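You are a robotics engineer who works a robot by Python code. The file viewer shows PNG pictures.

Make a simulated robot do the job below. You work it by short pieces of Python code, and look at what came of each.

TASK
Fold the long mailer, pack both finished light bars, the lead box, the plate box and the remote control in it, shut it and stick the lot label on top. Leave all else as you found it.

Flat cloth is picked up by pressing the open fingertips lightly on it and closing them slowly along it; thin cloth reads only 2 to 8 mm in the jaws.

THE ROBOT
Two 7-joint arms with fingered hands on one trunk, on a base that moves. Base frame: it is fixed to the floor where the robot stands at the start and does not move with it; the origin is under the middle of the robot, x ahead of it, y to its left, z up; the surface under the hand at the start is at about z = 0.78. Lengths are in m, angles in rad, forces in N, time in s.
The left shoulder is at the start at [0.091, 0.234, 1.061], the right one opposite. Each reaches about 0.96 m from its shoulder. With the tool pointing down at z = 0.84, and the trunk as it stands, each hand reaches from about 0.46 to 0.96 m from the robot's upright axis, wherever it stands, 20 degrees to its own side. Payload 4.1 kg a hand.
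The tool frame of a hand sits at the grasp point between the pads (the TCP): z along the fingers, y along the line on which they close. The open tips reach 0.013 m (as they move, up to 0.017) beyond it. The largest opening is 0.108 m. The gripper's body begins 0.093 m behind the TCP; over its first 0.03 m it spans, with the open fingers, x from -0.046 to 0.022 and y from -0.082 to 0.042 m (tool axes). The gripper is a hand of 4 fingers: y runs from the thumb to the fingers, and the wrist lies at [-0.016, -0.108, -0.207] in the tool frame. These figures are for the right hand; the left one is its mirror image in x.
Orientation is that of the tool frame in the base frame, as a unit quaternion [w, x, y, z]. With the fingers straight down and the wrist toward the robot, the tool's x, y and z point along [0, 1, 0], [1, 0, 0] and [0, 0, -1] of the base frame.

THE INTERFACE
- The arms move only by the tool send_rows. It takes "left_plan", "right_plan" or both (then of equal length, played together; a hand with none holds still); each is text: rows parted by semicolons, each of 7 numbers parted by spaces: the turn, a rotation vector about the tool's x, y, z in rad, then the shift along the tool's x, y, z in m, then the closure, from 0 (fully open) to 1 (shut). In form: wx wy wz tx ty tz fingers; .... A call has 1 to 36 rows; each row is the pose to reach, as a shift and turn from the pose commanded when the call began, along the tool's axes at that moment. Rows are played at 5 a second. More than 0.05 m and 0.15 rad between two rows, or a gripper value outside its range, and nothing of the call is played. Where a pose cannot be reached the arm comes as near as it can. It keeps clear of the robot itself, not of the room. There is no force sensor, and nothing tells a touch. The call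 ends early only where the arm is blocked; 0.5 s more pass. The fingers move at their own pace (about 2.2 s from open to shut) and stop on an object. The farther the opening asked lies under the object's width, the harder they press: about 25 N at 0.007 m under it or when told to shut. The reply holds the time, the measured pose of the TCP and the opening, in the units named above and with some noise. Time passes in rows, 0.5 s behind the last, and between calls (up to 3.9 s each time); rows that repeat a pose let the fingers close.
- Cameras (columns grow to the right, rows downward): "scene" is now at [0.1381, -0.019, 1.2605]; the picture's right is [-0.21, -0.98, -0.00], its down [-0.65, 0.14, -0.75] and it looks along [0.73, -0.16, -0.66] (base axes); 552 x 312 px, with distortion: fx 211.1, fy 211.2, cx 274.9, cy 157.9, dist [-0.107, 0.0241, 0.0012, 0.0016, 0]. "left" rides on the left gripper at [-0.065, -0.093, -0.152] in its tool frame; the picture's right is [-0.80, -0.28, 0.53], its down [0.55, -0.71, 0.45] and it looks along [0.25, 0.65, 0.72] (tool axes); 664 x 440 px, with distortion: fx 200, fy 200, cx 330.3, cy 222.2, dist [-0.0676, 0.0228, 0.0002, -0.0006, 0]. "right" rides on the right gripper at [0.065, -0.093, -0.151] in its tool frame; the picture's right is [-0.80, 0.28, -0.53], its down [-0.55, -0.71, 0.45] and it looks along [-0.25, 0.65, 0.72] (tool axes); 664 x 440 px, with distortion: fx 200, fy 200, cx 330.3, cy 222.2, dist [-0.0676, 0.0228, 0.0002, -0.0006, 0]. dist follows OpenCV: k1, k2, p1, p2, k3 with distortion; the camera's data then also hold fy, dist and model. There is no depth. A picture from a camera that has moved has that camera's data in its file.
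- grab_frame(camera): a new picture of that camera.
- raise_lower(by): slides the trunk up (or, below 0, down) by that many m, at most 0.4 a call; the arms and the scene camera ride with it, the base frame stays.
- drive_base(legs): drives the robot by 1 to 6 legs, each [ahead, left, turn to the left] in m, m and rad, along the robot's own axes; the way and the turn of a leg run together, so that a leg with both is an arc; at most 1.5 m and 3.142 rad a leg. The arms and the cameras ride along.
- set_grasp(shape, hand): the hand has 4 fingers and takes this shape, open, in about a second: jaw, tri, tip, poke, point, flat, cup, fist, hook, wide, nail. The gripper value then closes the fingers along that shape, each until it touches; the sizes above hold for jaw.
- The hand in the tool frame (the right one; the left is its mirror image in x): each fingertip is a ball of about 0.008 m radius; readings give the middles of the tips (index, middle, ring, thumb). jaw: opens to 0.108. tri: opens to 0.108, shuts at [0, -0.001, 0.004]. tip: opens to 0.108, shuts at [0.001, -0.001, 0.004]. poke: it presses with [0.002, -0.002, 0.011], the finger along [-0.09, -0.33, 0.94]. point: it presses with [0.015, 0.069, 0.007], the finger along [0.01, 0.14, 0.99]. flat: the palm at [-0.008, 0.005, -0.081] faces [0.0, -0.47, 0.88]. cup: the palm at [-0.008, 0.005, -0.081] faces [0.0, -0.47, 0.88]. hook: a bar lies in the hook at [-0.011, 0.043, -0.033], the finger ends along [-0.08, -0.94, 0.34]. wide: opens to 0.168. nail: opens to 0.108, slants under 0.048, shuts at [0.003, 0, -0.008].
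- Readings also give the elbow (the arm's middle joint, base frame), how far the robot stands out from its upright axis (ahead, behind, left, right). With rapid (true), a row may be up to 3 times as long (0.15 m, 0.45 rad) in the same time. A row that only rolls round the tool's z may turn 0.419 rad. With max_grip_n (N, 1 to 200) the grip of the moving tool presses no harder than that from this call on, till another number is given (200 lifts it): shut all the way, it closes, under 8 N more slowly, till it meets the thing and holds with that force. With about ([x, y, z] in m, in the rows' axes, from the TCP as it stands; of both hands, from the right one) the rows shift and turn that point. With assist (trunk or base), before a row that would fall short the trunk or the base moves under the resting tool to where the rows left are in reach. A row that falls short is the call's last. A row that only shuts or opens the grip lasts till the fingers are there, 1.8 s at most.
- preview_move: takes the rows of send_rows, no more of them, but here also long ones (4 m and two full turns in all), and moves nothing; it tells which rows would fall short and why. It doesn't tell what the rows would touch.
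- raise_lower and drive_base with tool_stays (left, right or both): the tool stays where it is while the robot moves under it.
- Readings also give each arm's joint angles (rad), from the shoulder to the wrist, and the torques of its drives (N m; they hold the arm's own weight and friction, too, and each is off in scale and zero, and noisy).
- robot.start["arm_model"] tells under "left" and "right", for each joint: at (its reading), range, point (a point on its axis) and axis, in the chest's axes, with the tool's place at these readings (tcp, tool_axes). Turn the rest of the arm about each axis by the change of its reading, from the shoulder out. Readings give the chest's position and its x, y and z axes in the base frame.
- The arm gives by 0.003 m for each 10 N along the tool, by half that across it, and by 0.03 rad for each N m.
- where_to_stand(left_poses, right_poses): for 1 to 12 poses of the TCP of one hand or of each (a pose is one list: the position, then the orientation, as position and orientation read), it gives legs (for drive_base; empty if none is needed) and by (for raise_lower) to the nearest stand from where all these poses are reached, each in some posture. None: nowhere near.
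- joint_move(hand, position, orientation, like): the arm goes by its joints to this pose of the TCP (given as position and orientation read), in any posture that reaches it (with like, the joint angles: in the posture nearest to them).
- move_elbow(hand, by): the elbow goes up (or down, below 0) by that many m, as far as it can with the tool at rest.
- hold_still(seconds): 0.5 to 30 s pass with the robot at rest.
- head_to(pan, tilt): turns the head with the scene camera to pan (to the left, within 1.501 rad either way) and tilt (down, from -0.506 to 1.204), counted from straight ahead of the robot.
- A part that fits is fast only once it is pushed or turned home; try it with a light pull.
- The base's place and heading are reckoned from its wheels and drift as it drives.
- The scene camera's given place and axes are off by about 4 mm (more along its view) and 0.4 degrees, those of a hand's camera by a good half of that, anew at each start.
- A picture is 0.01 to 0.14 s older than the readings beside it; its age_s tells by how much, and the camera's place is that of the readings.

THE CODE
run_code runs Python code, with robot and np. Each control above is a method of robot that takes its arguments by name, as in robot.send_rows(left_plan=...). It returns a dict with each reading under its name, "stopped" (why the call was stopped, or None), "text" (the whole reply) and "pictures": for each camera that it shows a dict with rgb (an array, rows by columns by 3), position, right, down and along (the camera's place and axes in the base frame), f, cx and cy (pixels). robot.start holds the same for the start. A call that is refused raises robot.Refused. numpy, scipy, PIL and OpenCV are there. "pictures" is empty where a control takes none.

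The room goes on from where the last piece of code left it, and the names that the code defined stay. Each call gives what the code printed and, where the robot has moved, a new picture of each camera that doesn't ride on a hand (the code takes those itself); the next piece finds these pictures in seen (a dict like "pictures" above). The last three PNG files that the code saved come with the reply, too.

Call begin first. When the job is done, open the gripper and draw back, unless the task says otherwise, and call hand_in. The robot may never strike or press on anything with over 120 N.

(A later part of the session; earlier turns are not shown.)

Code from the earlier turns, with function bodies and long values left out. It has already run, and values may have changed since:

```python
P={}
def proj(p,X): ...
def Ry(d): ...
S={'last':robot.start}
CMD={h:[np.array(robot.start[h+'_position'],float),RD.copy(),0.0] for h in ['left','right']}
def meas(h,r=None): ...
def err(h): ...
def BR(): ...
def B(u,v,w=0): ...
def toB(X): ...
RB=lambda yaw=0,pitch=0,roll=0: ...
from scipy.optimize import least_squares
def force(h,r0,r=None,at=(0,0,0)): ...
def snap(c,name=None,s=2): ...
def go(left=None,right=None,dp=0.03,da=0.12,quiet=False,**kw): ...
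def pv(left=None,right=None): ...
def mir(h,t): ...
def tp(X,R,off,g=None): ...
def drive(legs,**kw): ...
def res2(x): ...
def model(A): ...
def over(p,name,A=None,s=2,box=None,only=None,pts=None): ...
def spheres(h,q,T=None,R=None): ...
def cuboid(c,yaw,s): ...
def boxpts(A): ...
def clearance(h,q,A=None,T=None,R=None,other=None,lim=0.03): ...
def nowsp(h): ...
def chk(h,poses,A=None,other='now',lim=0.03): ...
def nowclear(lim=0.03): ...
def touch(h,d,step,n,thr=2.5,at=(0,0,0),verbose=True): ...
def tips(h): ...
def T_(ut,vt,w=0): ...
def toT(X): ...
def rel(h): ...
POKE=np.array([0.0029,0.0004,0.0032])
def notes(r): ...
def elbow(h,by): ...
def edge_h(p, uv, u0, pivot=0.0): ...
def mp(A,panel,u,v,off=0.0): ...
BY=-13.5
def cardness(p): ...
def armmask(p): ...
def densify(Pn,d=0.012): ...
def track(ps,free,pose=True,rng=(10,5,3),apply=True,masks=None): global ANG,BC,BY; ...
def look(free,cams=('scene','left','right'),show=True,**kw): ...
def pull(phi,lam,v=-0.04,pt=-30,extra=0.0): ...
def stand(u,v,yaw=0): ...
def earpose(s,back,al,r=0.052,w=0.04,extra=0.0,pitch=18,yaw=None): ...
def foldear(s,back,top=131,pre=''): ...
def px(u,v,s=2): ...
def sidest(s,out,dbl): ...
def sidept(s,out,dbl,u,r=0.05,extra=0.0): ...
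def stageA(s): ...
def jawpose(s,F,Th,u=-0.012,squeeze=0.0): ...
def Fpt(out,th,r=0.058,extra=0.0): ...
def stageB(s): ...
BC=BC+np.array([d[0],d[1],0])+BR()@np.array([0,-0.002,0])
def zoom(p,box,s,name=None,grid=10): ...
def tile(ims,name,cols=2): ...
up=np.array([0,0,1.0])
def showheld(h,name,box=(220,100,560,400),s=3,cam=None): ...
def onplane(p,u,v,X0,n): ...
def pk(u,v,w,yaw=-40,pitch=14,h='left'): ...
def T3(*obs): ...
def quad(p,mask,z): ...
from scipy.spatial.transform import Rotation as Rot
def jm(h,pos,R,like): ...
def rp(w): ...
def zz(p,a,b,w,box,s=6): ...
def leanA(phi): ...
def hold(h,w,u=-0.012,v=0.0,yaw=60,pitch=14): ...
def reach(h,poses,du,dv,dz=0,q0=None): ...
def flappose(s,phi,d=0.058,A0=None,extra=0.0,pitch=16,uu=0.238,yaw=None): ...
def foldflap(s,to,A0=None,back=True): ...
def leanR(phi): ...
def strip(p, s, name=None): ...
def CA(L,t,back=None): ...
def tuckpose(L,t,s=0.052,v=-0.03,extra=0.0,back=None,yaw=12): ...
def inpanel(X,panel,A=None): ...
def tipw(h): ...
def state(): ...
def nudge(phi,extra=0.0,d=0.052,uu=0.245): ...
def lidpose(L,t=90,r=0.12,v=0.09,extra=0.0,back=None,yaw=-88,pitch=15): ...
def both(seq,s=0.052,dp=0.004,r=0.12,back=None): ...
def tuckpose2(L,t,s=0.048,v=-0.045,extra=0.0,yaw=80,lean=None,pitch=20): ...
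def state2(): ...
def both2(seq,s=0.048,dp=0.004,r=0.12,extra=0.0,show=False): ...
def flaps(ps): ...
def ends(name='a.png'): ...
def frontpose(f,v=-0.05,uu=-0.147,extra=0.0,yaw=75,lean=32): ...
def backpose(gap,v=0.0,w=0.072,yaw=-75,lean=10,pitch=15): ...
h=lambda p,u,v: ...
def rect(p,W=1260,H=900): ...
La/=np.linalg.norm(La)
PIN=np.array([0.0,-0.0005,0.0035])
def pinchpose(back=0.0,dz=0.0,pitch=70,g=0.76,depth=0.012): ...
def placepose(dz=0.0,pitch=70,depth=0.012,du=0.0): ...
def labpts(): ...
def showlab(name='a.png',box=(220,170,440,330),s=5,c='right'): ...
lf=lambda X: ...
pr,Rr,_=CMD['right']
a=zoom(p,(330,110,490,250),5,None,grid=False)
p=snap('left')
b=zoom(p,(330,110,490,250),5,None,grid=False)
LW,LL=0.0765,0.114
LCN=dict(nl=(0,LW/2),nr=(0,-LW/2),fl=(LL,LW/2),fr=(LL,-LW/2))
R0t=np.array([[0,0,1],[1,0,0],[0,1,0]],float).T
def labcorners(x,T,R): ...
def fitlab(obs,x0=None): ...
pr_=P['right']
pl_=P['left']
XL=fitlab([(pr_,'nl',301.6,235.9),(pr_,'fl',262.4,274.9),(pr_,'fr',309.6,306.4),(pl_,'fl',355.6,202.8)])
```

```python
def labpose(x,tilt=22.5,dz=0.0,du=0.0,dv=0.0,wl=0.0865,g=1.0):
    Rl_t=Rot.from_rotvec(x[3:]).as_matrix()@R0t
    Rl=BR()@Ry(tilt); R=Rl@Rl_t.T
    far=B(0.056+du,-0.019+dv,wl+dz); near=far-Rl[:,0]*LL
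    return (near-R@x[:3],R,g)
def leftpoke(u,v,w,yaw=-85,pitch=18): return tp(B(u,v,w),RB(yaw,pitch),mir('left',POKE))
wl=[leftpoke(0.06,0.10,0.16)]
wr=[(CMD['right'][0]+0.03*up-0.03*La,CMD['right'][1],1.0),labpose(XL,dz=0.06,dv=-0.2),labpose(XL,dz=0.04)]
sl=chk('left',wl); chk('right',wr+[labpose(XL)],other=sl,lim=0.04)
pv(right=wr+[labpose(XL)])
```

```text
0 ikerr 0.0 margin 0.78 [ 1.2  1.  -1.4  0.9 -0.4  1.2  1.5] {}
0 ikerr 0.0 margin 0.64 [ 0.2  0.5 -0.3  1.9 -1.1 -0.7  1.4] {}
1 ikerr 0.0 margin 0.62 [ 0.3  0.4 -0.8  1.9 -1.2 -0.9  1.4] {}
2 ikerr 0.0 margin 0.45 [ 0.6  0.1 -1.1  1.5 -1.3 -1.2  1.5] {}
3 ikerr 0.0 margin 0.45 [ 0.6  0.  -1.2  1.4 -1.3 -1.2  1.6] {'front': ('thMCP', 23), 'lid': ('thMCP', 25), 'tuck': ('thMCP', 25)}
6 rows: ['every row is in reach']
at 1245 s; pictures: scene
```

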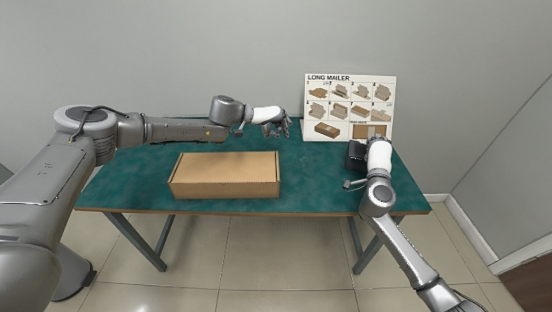

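```python
wl=[leftpoke(0.07,-0.10,0.18)]
wr=[(CMD['right'][0]+0.03*up-0.03*La,CMD['right'][1],1.0),labpose(XL,dz=0.06,dv=-0.27,du=0.0)]
sl=chk('left',wl); chk('right',wr,other=sl,lim=0.05)
go(left=wl,dp=0.03)
go(right=wr,dp=0.012,da=0.05)
drive([[-0.02,0.22,0]])
ps=look([],cams=('scene','left','right'),show=True)
print(BC,BY,toB(CMD['right'][0]),toB(CMD['left'][0]))
```

```text
0 ikerr 0.0 margin 0.96 [ 1.4  0.8 -1.5  1.  -0.5  0.9  1.7] {}
0 ikerr 0.0 margin 0.64 [ 0.2  0.5 -0.3  1.9 -1.1 -0.7  1.4] {}
1 ikerr 0.0 margin 0.56 [ 0.2  0.4 -0.6  1.9 -1.2 -0.7  1.5] {}
left pos [ 0.7145 -0.0699  0.9643] err mm [ 1.5 -2.1  1.4] deg [-0.2  0.1  0.1] gap 0.0 q [ 1.57  0.8  -1.93  1.13  0.03  0.82  1.45]
right pos [ 0.566  -0.2316  0.9643] err mm [ 0.5 -1.  -2.5] deg [-0.2 -0.3  0.1] gap 0.0 q [ 0.21  0.43 -0.62  1.96 -1.25 -0.68  1.45]
[] None [0.0087, 0.2447, -0.231]
track n 292 mad 0.76 d [ 1.3 -0.8 -0.2] {}
[0.6622 0.042  0.78  ] -11.534656262275202 [-0.0547 -0.0688  0.1868] [0.0597 0.1191 0.1839]
at 1253 s; pictures: scene, scene.png, left.png, right.png
```

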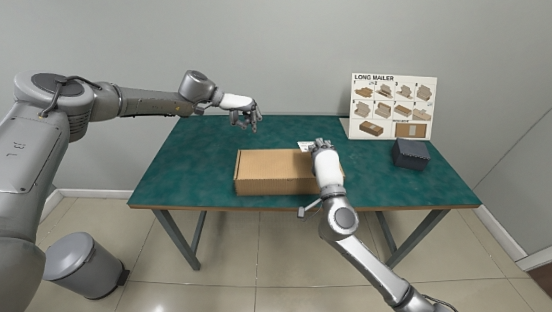

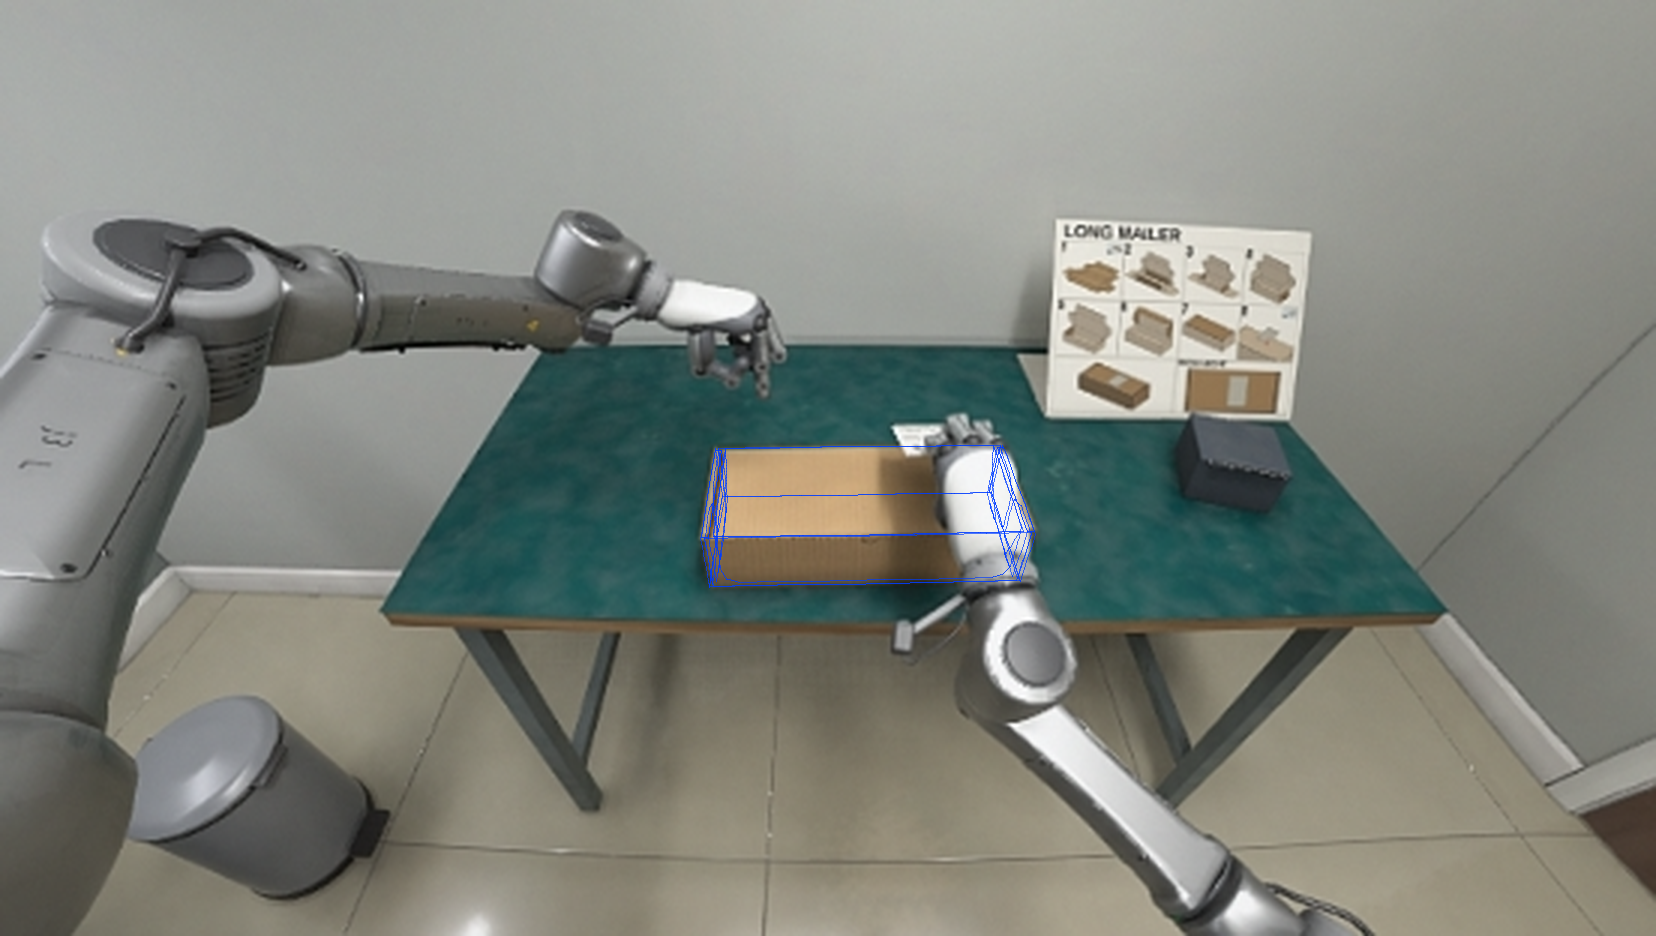

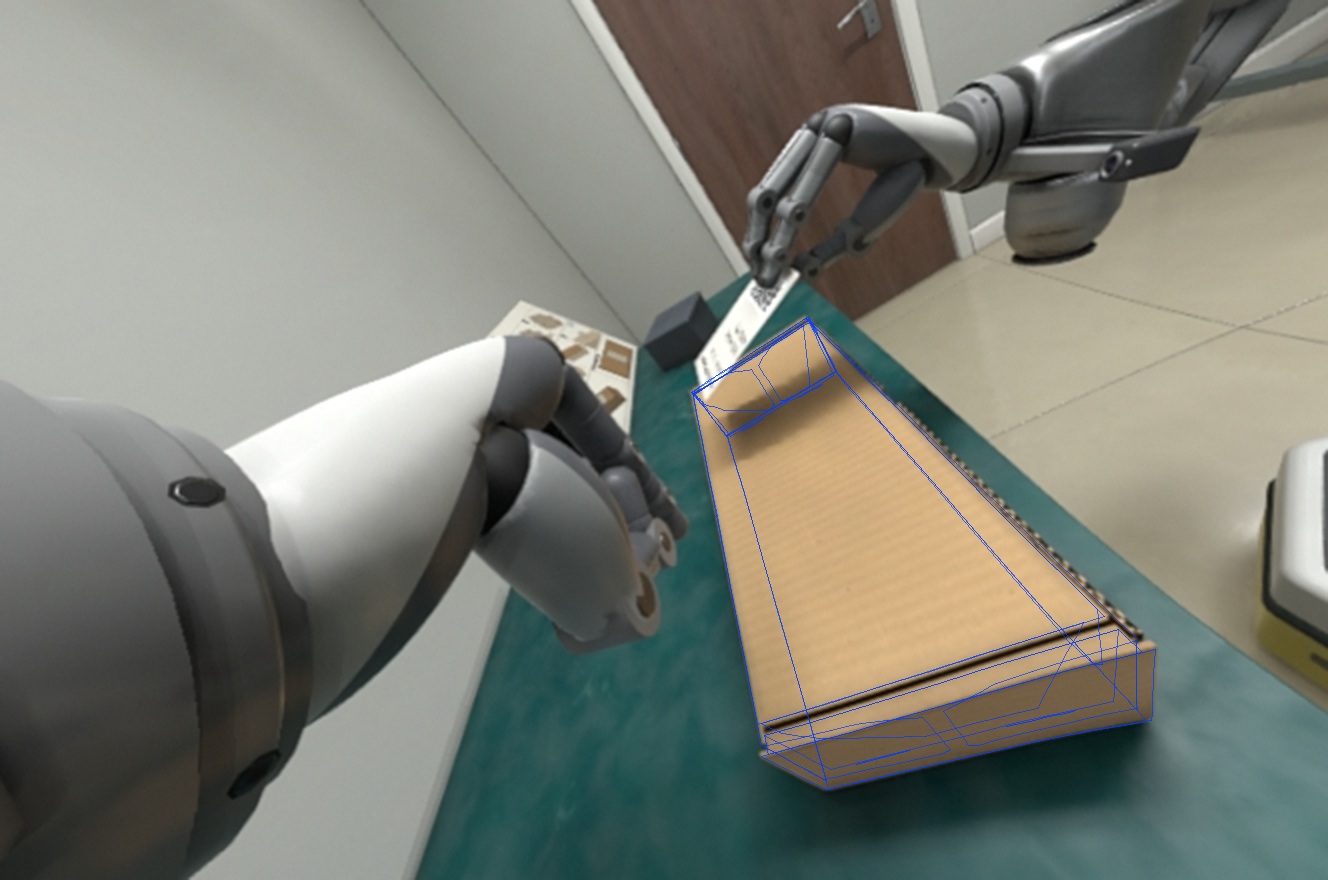

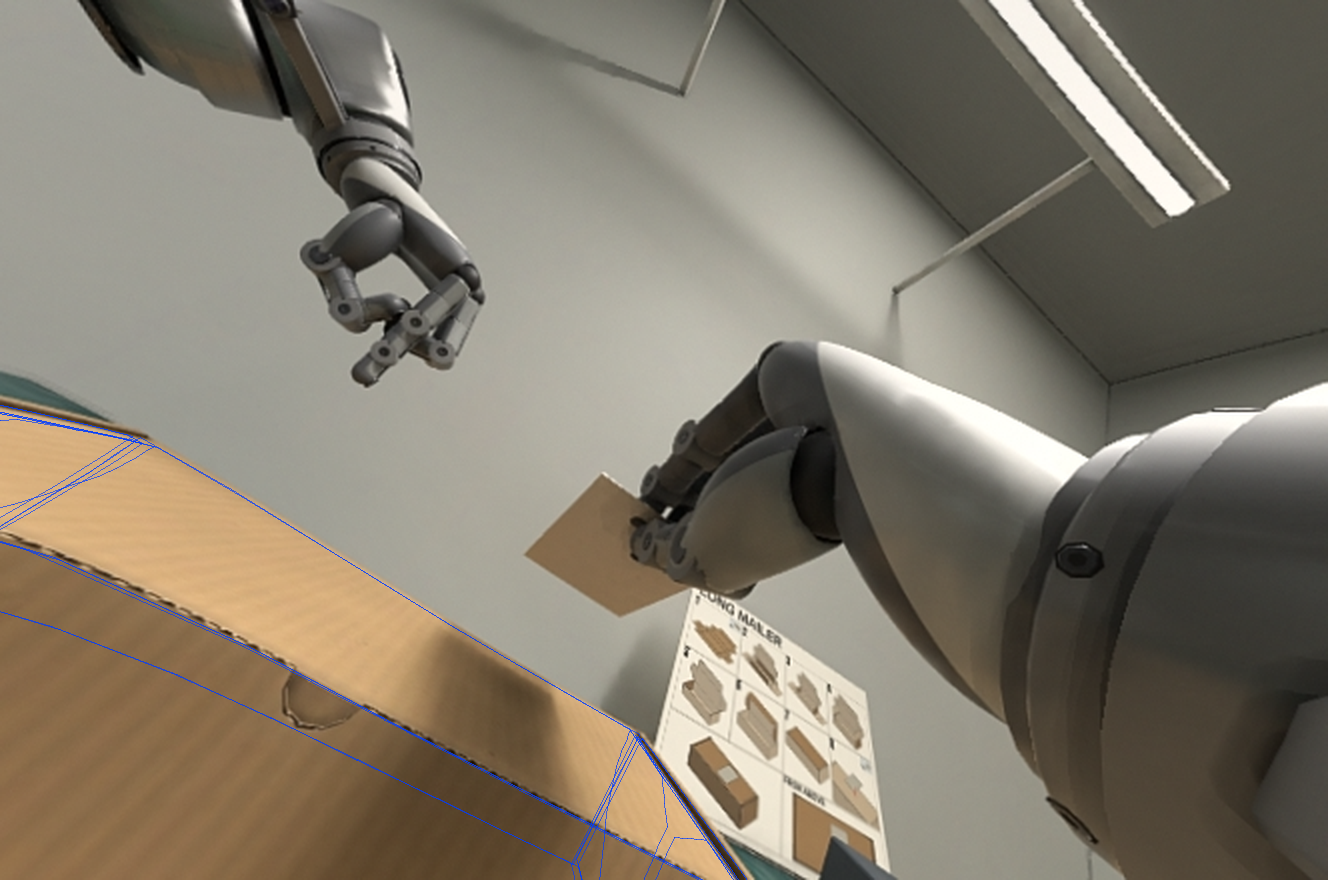

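```python
pr_=P['right']; pl_=P['left']
XL=fitlab([(pr_,'nl',301.75,235.75),(pr_,'fl',261.75,276.75),(pr_,'fr',309.75,308.25),(pl_,'fl',352.75,200.25),(pl_,'fr',347.25,180.75),(pl_,'nl',399.75,136.25)],XL)
wr=[labpose(XL,dz=0.04),labpose(XL,dz=0.012)]
sr=chk('right',wr+[labpose(XL)],lim=0.04)
wl=[leftpoke(0.048,0.03,0.15),leftpoke(0.048,-0.019,0.135)]
chk('left',wl+[leftpoke(0.048,-0.019,0.094)],other=sr,lim=0.06)
go(right=wr+wr[-1:],dp=0.008,da=0.04)
go(left=wl+wl[-1:],dp=0.015)
def showlab2():
    T,R=meas('right'); C,_=labcorners(XL,T,R); tg=[B(u,v,0.0855) for u in (0.056,-0.058) for v in (0.019,-0.057)]
    pl=snap('left'); pr=snap('right')
    a=over(pl,None,s=4,box=(280,120,520,320),only=[],pts=list(C.values())+tg); b=over(pr,None,s=4,box=(180,160,420,360),only=[],pts=list(C.values())+tg)
    tile([a,b],'a.png',2)
showlab2()
```

```text
res [-0.1  0.1 -0.4  0.   0.2  0.1 -0.5  0.1  0.1 -0.1  0.1 -0.4 -0.  -0.2  0.1] x [ -0.9   0.4 -10.6] [ 3.7 -0.7  4.9]
{'nl': [-65.0, -32.0, 191.0], 'nr': [-65.0, -108.0, 191.0], 'fl': [40.0, -32.0, 146.0], 'fr': [40.0, -108.0, 146.0]}
0 ikerr 0.0 margin 0.69 [ 0.3  0.4 -0.8  1.8 -1.3 -0.8  1.6] {}
1 ikerr 0.0 margin 0.76 [ 0.3  0.4 -0.8  1.8 -1.4 -0.8  1.7] {'front': ('thMCP', 28), 'lid': ('thMCP', 30), 'tuck': ('thMCP', 30)}
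2 ikerr 0.0 margin 0.78 [ 0.3  0.4 -0.8  1.7 -1.4 -0.9  1.7] {'front': ('thMCP', 21), 'lid': ('thMCP', 23), 'tuck': ('thMCP', 23)}
0 ikerr 0.0 margin 0.95 [ 1.4  0.6 -1.6  1.  -0.4  0.8  1.7] {}
1 ikerr 0.0 margin 0.85 [ 1.4  0.5 -1.5  0.9 -0.5  0.8  1.8] {}
2 ikerr 0.0 margin 0.77 [ 1.3  0.4 -1.4  0.8 -0.7  0.8  1.8] {'back': ('thMCP', 48), 'lid': ('thMCP', 37)}
right pos [0.6209 0.0323 0.9174] err mm [ 0.9 -0.  -0.9] deg [-0.2  0.2 -0.1] gap 0.0 q [ 0.24  0.33 -0.68  1.76 -1.48 -0.69  1.64]
left pos [0.7083 0.0143 0.9179] err mm [-0.2 -0.5 -0. ] deg [0.1 0.  0.3] gap 0.0 q [ 1.55  0.55 -1.91  1.04  0.04  0.65  1.51]
at 1259 s; pictures: scene, a.png
```

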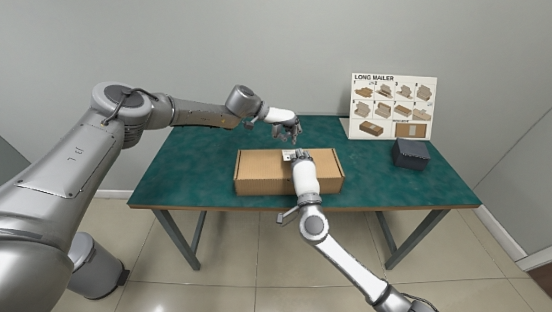

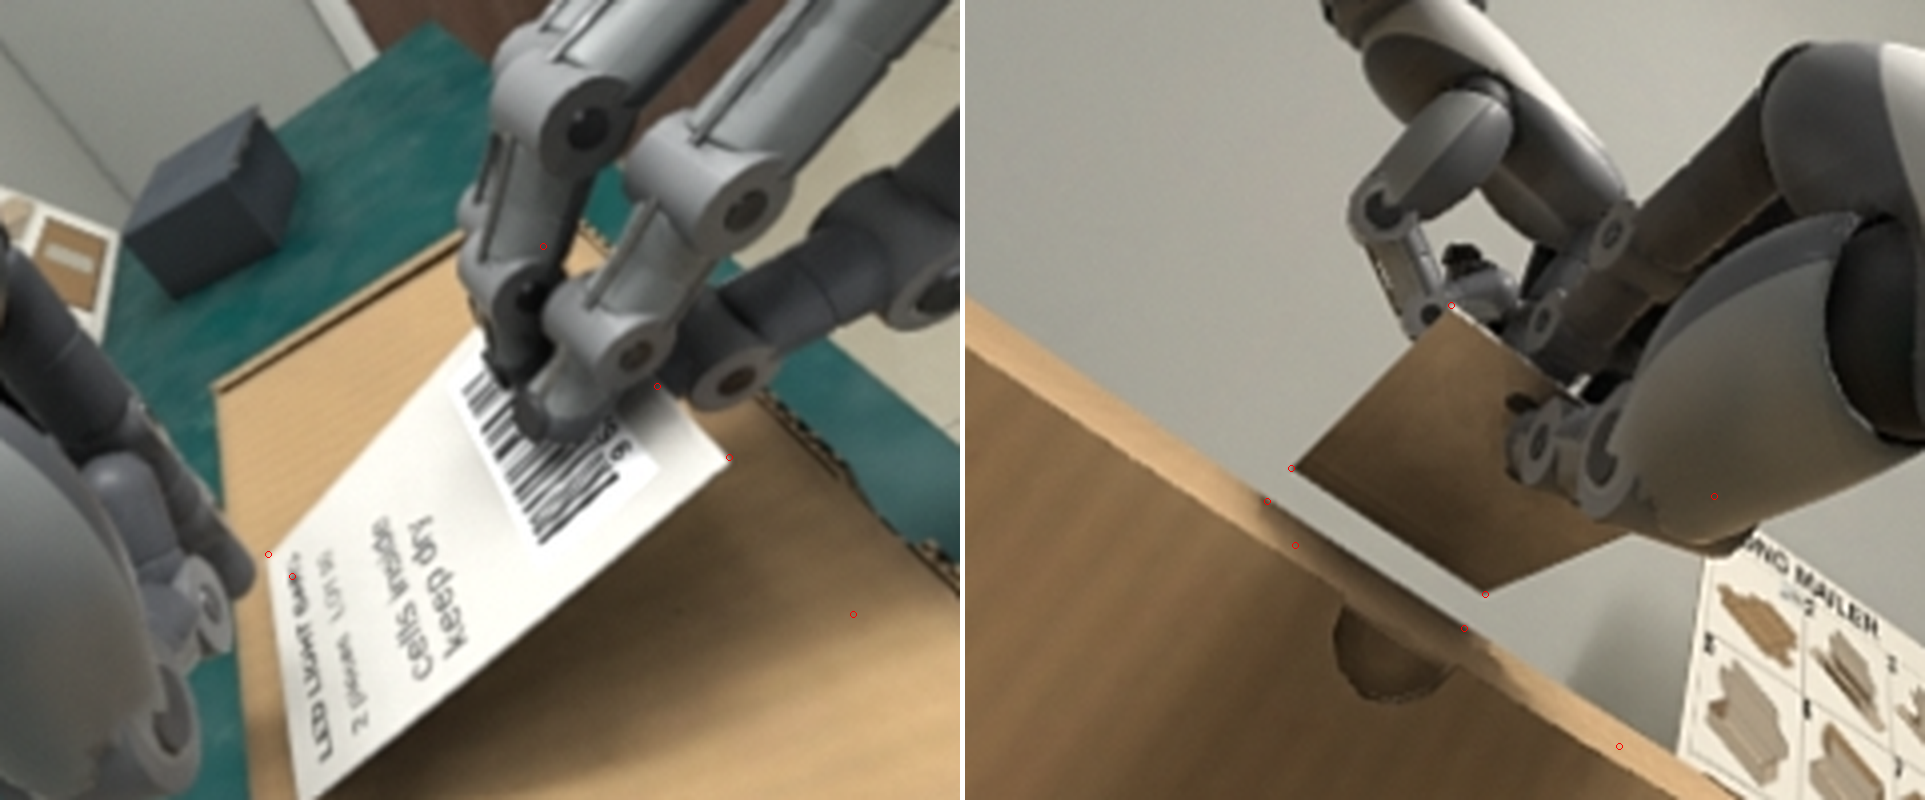

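```python
wr=[labpose(XL,tilt=20,dz=0.004),labpose(XL,tilt=19.5,dz=-0.0015)]
chk('right',wr,lim=0.03)
go(right=wr+wr[-1:],dp=0.002,da=0.02)
print(np.round(tips('right')*1000,1))
showlab2(); snap('right','right.png',2);
```

```text
0 ikerr 0.0 margin 0.81 [ 0.3  0.4 -0.8  1.7 -1.5 -0.8  1.8] {'front': ('thMCP', 20), 'lid': ('thMCP', 22), 'tuck': ('thMCP', 22)}
1 ikerr 0.0 margin 0.83 [ 0.4  0.5 -0.9  1.7 -1.5 -0.9  1.8] {'front': ('thMCP', 19), 'lid': ('thMCP', 21), 'tuck': ('thMCP', 21)}
right pos [0.6184 0.0312 0.9008] err mm [ 0.3 -1.5  1.1] deg [-0.2  0.  -0.2] gap 0.0 q [ 0.24  0.36 -0.71  1.69 -1.64 -0.74  1.83]
[[-35.6 -10.5 124. ]
 [-35.2 -28.4 125.5]
 [-39.2 -47.  126. ]
 [-39.2 -18.5 112.7]]
at 1262 s; pictures: scene, a.png, right.png
```

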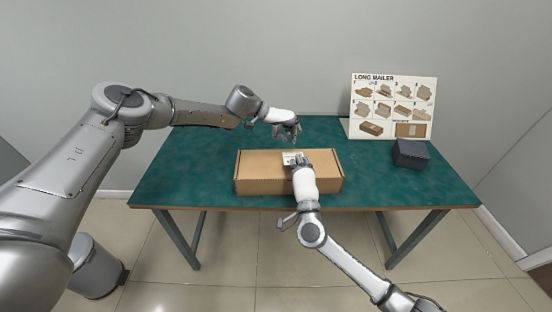

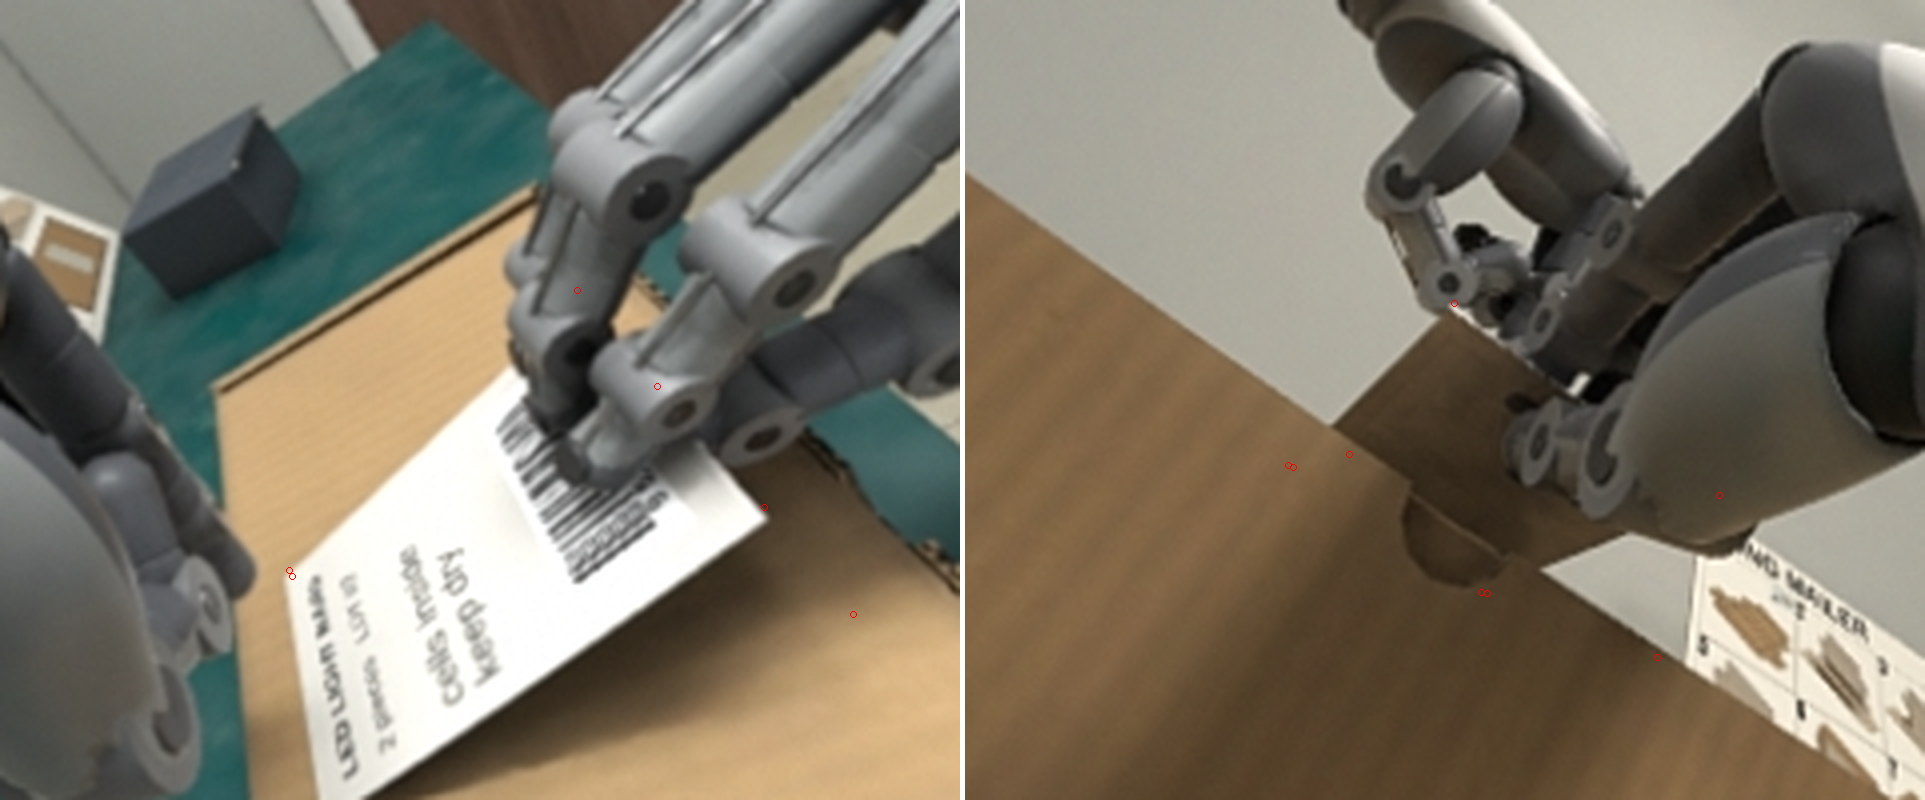

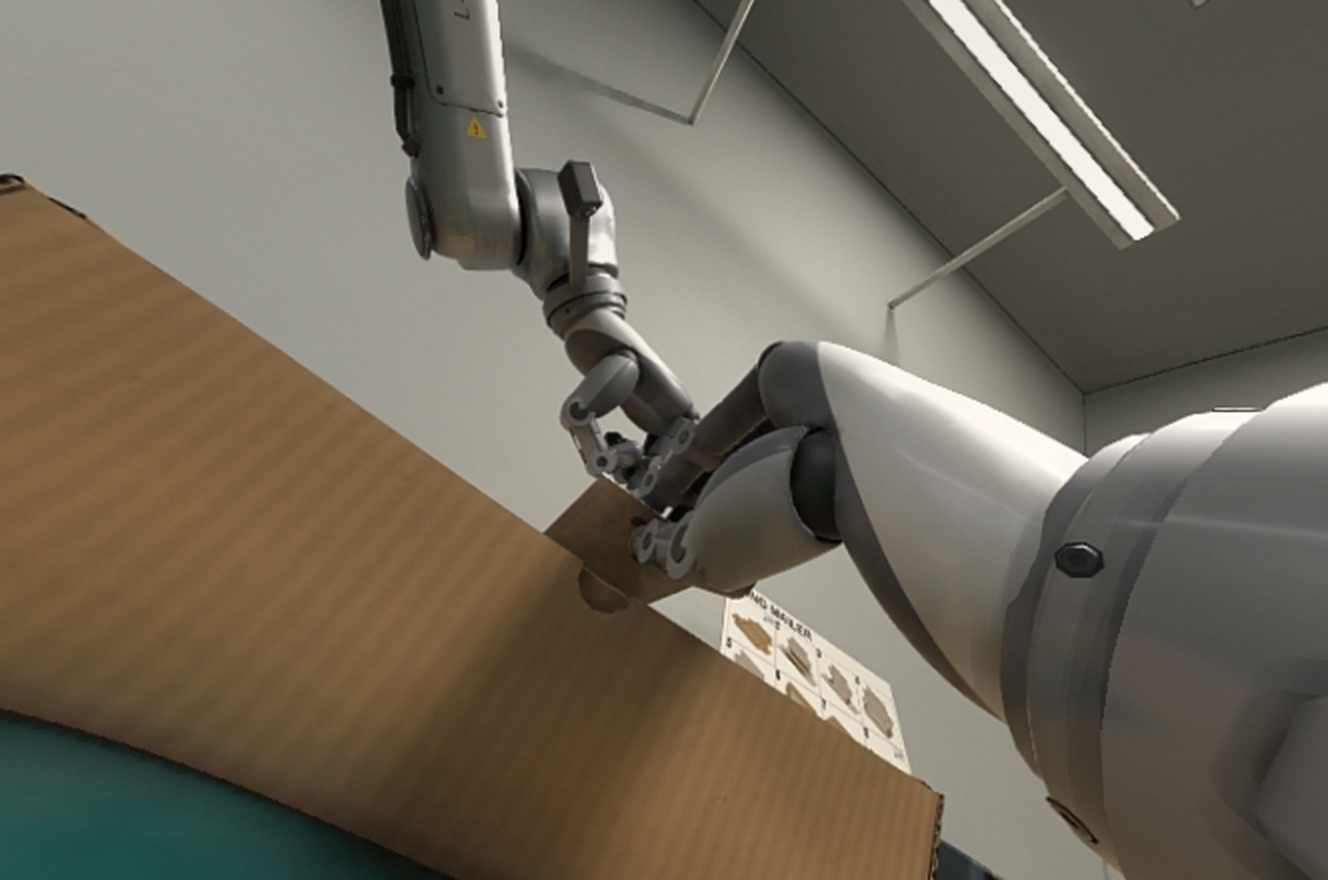

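```python
pr,Rr,_=CMD['right']
go(right=[(pr-0.004*up+BR()@np.array([-0.0012,0,0]),Rr,1.0)]*2,dp=0.002)
go(left=[leftpoke(0.045,-0.019,0.106)],dp=0.006)
go(left=[leftpoke(0.045,-0.019,0.0955)]*2,dp=0.002)
print(np.round(tips('left')[0]*1000,1),np.round(tips('right')*1000,1))
snap('left','left.png',2); snap('right','right.png',2);
```

```text
right pos [0.6185 0.0332 0.8957] err mm [ 1.6  0.3 -0. ] deg [-0.2  0.  -0.2] gap 0.0 q [ 0.24  0.36 -0.72  1.68 -1.65 -0.74  1.85]
left pos [0.7048 0.0142 0.888 ] err mm [-0.7 -1.2 -0.9] deg [0.  0.  0.1] gap 0.0 q [ 1.5   0.52 -1.9   1.03  0.04  0.64  1.47]
left pos [0.7057 0.0157 0.8791] err mm [0.2 0.3 0.7] deg [0.  0.  0.1] gap 0.0 q [ 1.49  0.52 -1.9   1.01  0.04  0.64  1.46]
[ 45.7 -19.6  97. ] [[-36.   -8.5 118.9]
 [-35.6 -26.5 120.4]
 [-39.6 -45.  120.9]
 [-39.6 -16.5 107.6]]
at 1267 s; pictures: scene, left.png, right.png
```

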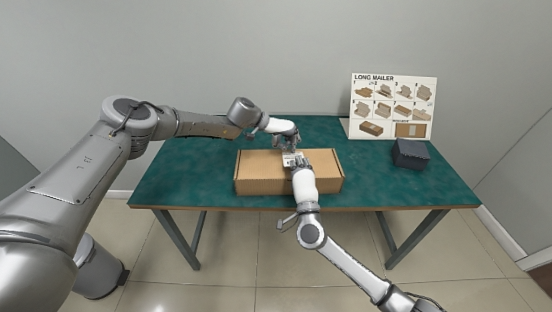

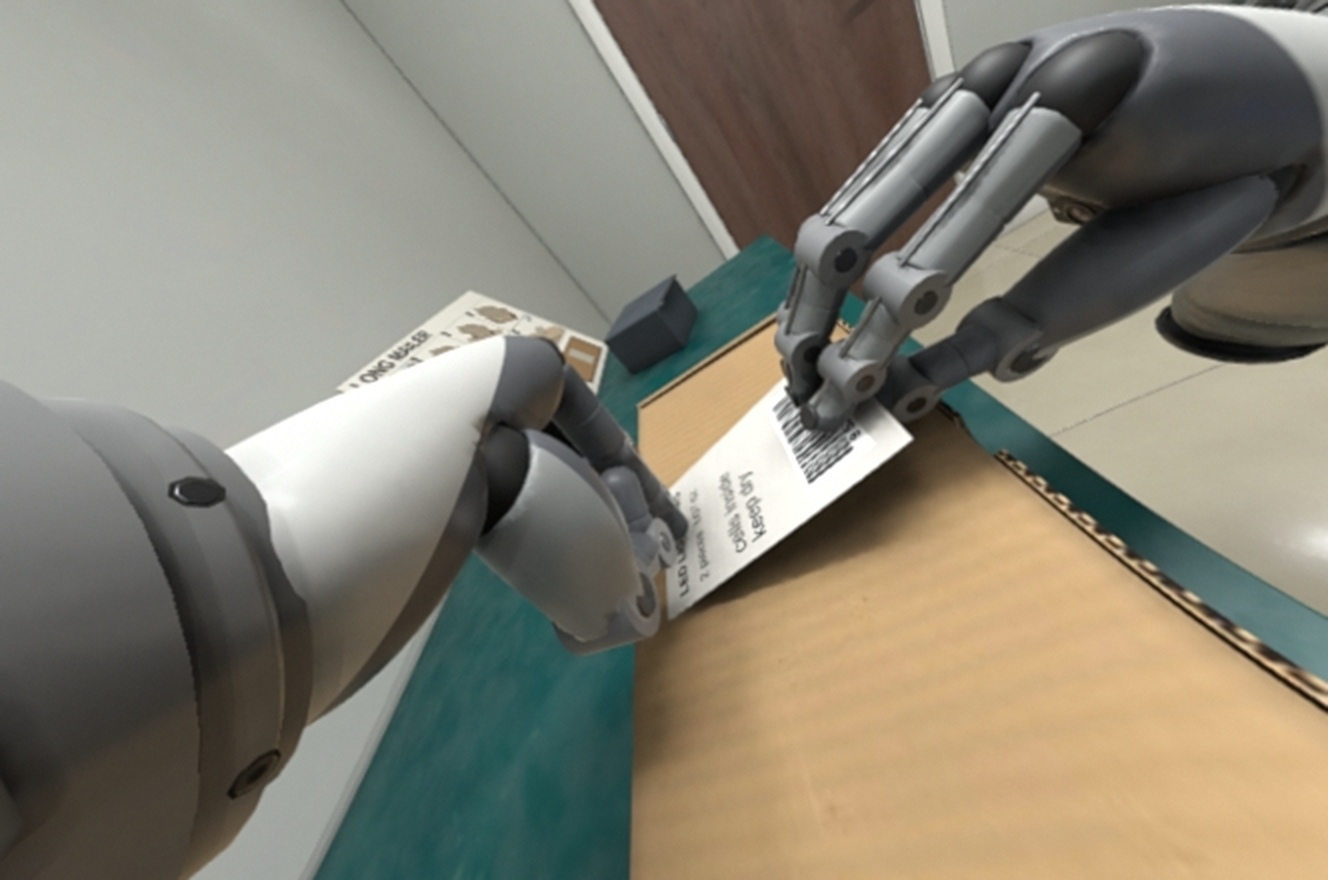

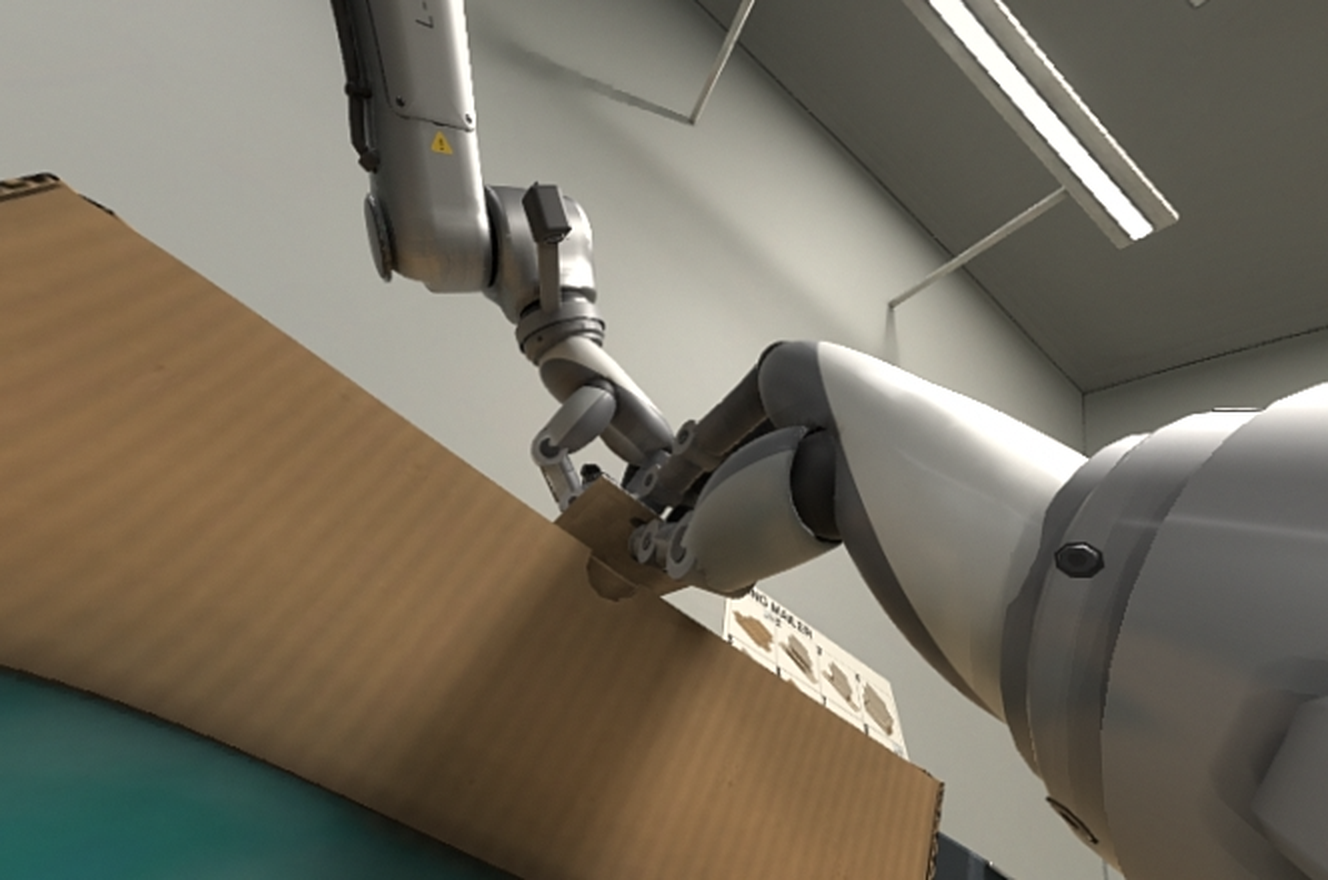

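```python
go(left=[leftpoke(0.045,-0.019,0.093)]*2,dp=0.002)
print(np.round(tips('left')[0]*1000,1))
pr,Rr,_=CMD['right']
go(right=[(pr+0.002*up,Rr,0.92)]*4,dp=0.002)
print(np.round(tips('right')*1000,1))
a=zoom(snap('left'),(300,130,520,330),4,None,grid=False)
bk=BR()@np.array([-1.0,0,0])
go(right=[(pr+0.003*up+0.028*bk,Rr,0.92)]*2,dp=0.003)
b=zoom(snap('left'),(300,130,520,330),4,None,grid=False); tile([a,b],'a.png',2)
print(np.round(tips('left')[0]*1000,1),np.round(tips('right')*1000,1))
```

```text
left pos [0.7055 0.0157 0.8788] err mm [-0.   0.3  2.9] deg [-0.1  0.2  0.1] gap 0.0 q [ 1.49  0.52 -1.9   1.02  0.04  0.64  1.46]
[ 45.5 -19.6  96.7]
right pos [0.617  0.0318 0.8971] err mm [ 0.1 -1.1 -0.6] deg [-0.2  0.  -0.2] gap 0.0102 q [ 0.24  0.36 -0.71  1.69 -1.65 -0.74  1.84]
[[-34.9 -10.5 124.7]
 [-36.3 -29.3 126.9]
 [-38.6 -46.2 126.7]
 [-43.5 -20.6 102.1]]
right pos [0.5906 0.0371 0.899 ] err mm [ 1.1 -1.4  0.3] deg [-0.1  0.1 -0.2] gap 0.0077 q [ 0.18  0.37 -0.73  1.76 -1.65 -0.75  1.8 ]
[ 45.1 -21.1  95.2] [[-61.4 -10.3 128.8]
 [-62.  -28.6 130.4]
 [-64.  -45.5 133.7]
 [-69.2 -20.5 105.7]]
at 1272 s; pictures: scene, a.png
```

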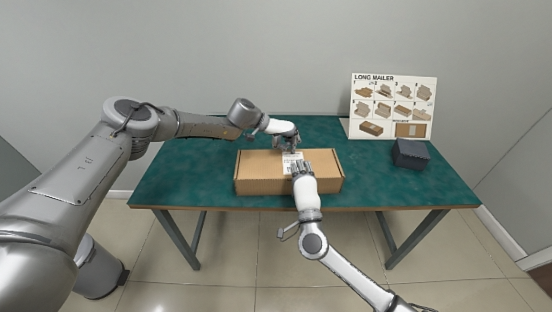

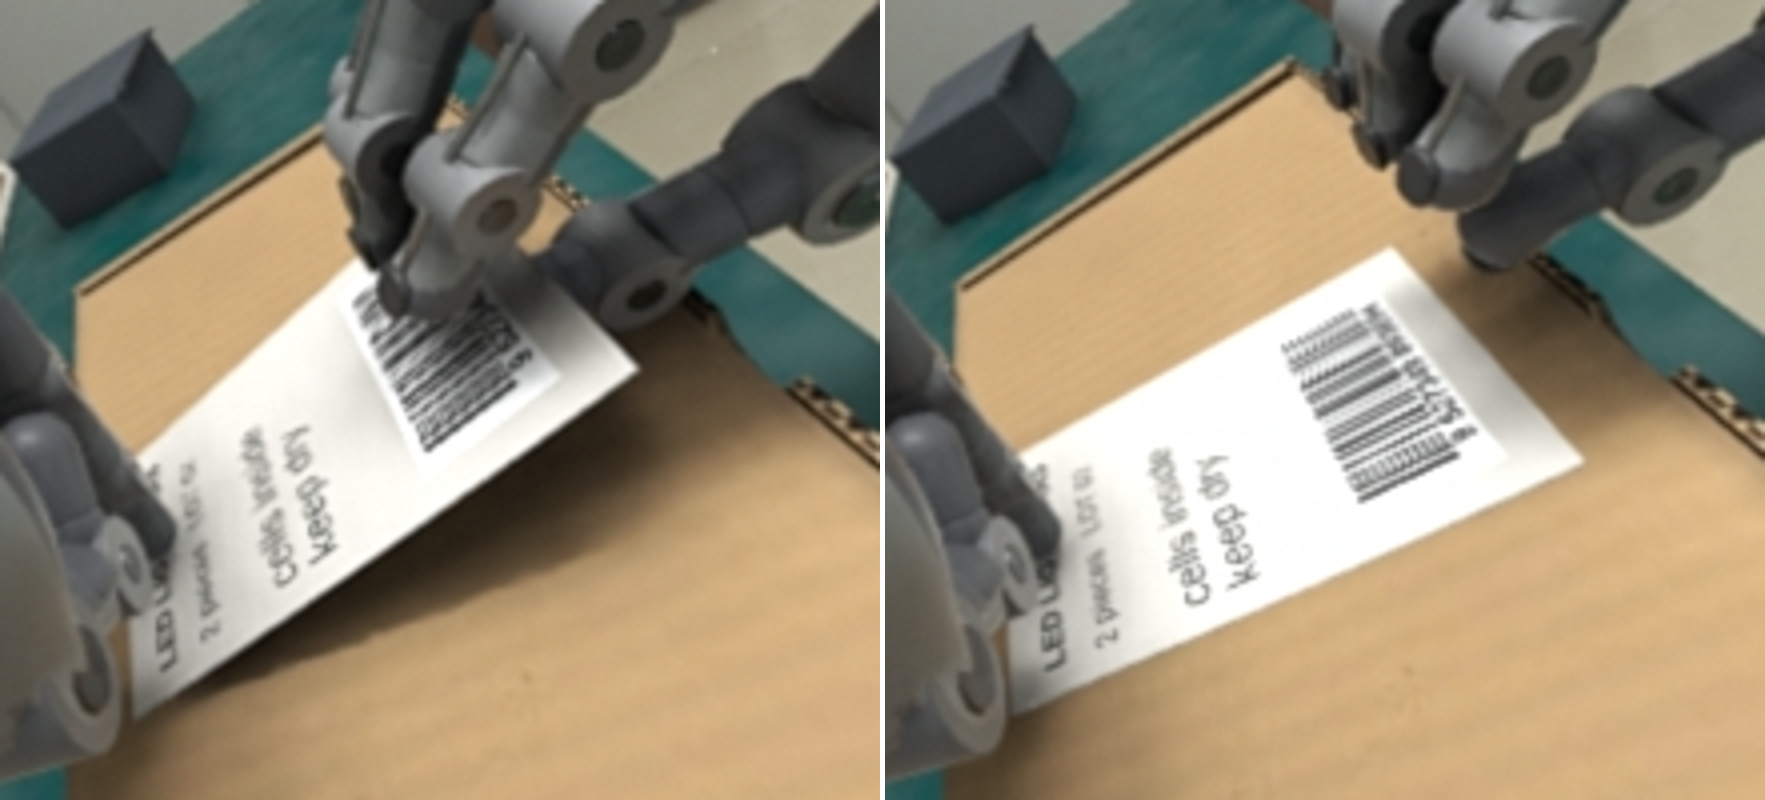

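```python
pr,Rr,_=CMD['right']
go(right=[(pr+0.02*up+0.03*bk,Rr,0.92),(B(-0.10,-0.22,0.22),RB(0,50),0.92)],dp=0.015,da=0.08)
def presslab(u,v,wc):
    go(left=[leftpoke(u,v,0.106)],dp=0.012,quiet=True)
    go(left=[leftpoke(u,v,0.097)],dp=0.004,quiet=True); r0=S['last']
    go(left=[leftpoke(u,v,wc)]*5,dp=0.002,quiet=True)
    print((u,v),'tip',np.round(tips('left')[0]*1000,1),'err',np.round(err('left')[0]*1000,1),'F',np.round(force('left',r0),1))
    go(left=[leftpoke(u,v,0.106)],dp=0.004,quiet=True)
go(left=[leftpoke(0.045,-0.019,0.106)],dp=0.004)
presslab(0.0,-0.019,0.0905)
snap('left','left.png',2);
```

```text
right pos [ 0.5202 -0.1545  1.0014] err mm [-0.  -1.   1.4] deg [0.2 0.1 0.2] gap 0.0078 q [ 0.15  0.87 -0.47  2.38 -0.39 -1.    1.15]
left pos [0.7074 0.0148 0.8887] err mm [ 1.9 -0.6 -0.2] deg [0.1 0.1 0.1] gap 0.0 q [ 1.5   0.53 -1.9   1.03  0.03  0.64  1.47]
(0.0, -0.019) tip [ -0.7 -18.1  93.2] err [-1.2  1.7  2.9] F [-0.  -1.4  2.5]
at 1283 s; pictures: scene, left.png
```

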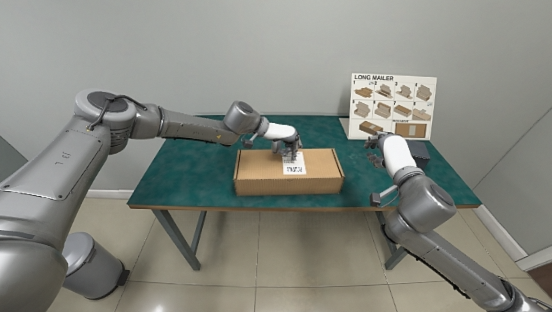

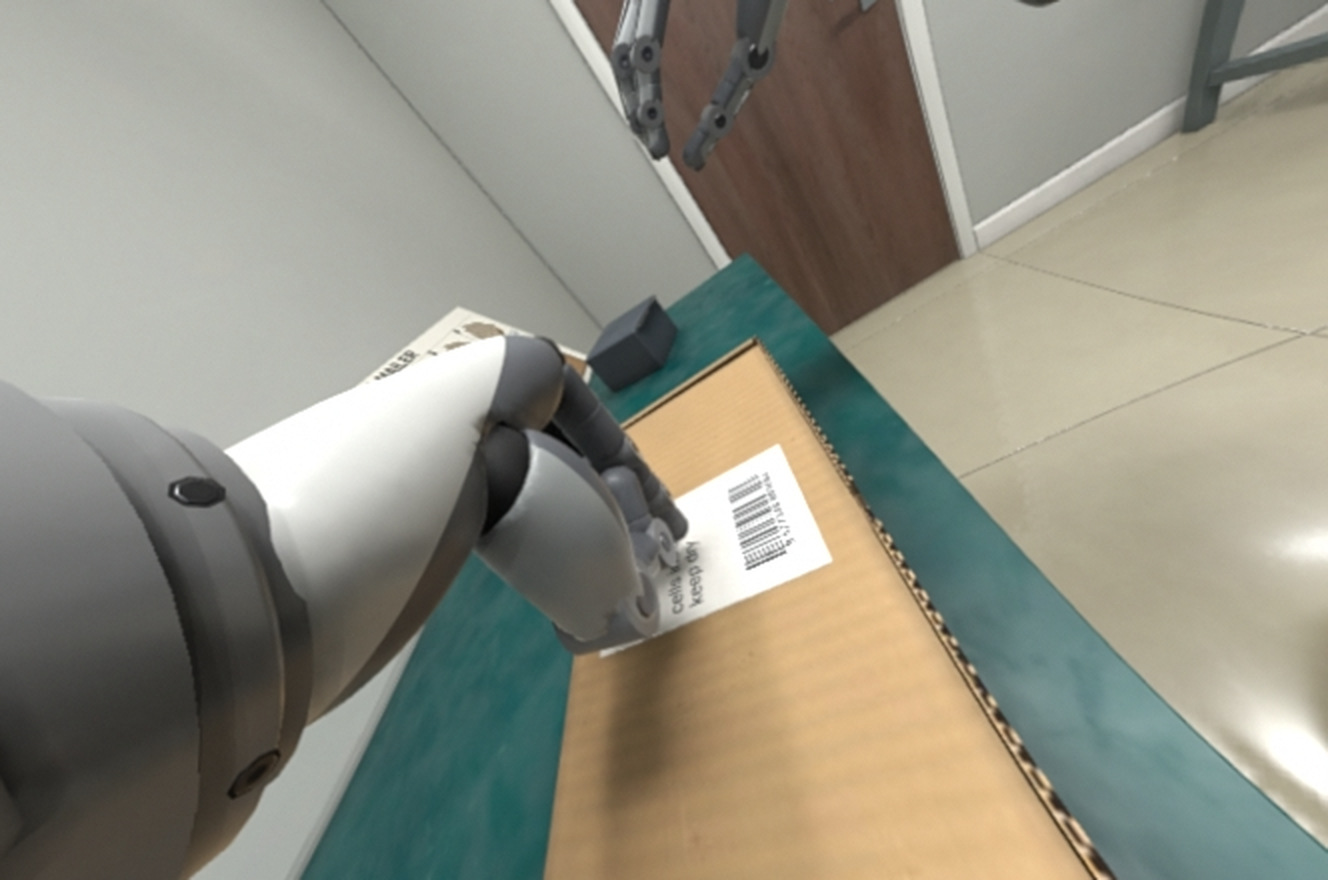

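```python
for u,v,wc in [(0.038,0.003,0.090),(0.038,-0.041,0.090),(-0.04,-0.041,0.089),(-0.04,0.003,0.089),(0.0,-0.019,0.088)]:
    presslab(u,v,wc)
go(left=[leftpoke(0.0,-0.019,0.13),leftpoke(0.07,0.06,0.17)],dp=0.015)
snap('left','left.png',2); snap('right','right.png',2);
```

```text
(0.038, 0.003) tip [40.7  4.7 92.2] err [1.2 1.5 2.4] F [ 0.9 -0.1  5.8]
(0.038, -0.041) tip [ 39.  -40.3  92.6] err [-0.3  0.5  2.4] F [0.  0.7 5.7]
(-0.04, -0.041) tip [-39.7 -40.1  89.1] err [-0.6  1.4  0.3] F [-0.1 -0.6  1.4]
(-0.04, 0.003) tip [-41.1   4.6  91.3] err [-0.7  0.7  1.7] F [ 0.7 -0.2  2.9]
(0.0, -0.019) tip [  1.6 -18.3  91.4] err [0.2 1.4 3.1] F [-0.8  0.6  6.7]
left pos [0.7457 0.0887 0.9533] err mm [-0.1  0.8  0.4] deg [0.  0.1 0.1] gap 0.0 q [ 1.56  0.67 -1.92  1.01  0.03  0.81  1.49]
at 1313 s; pictures: scene, left.png, right.png
```

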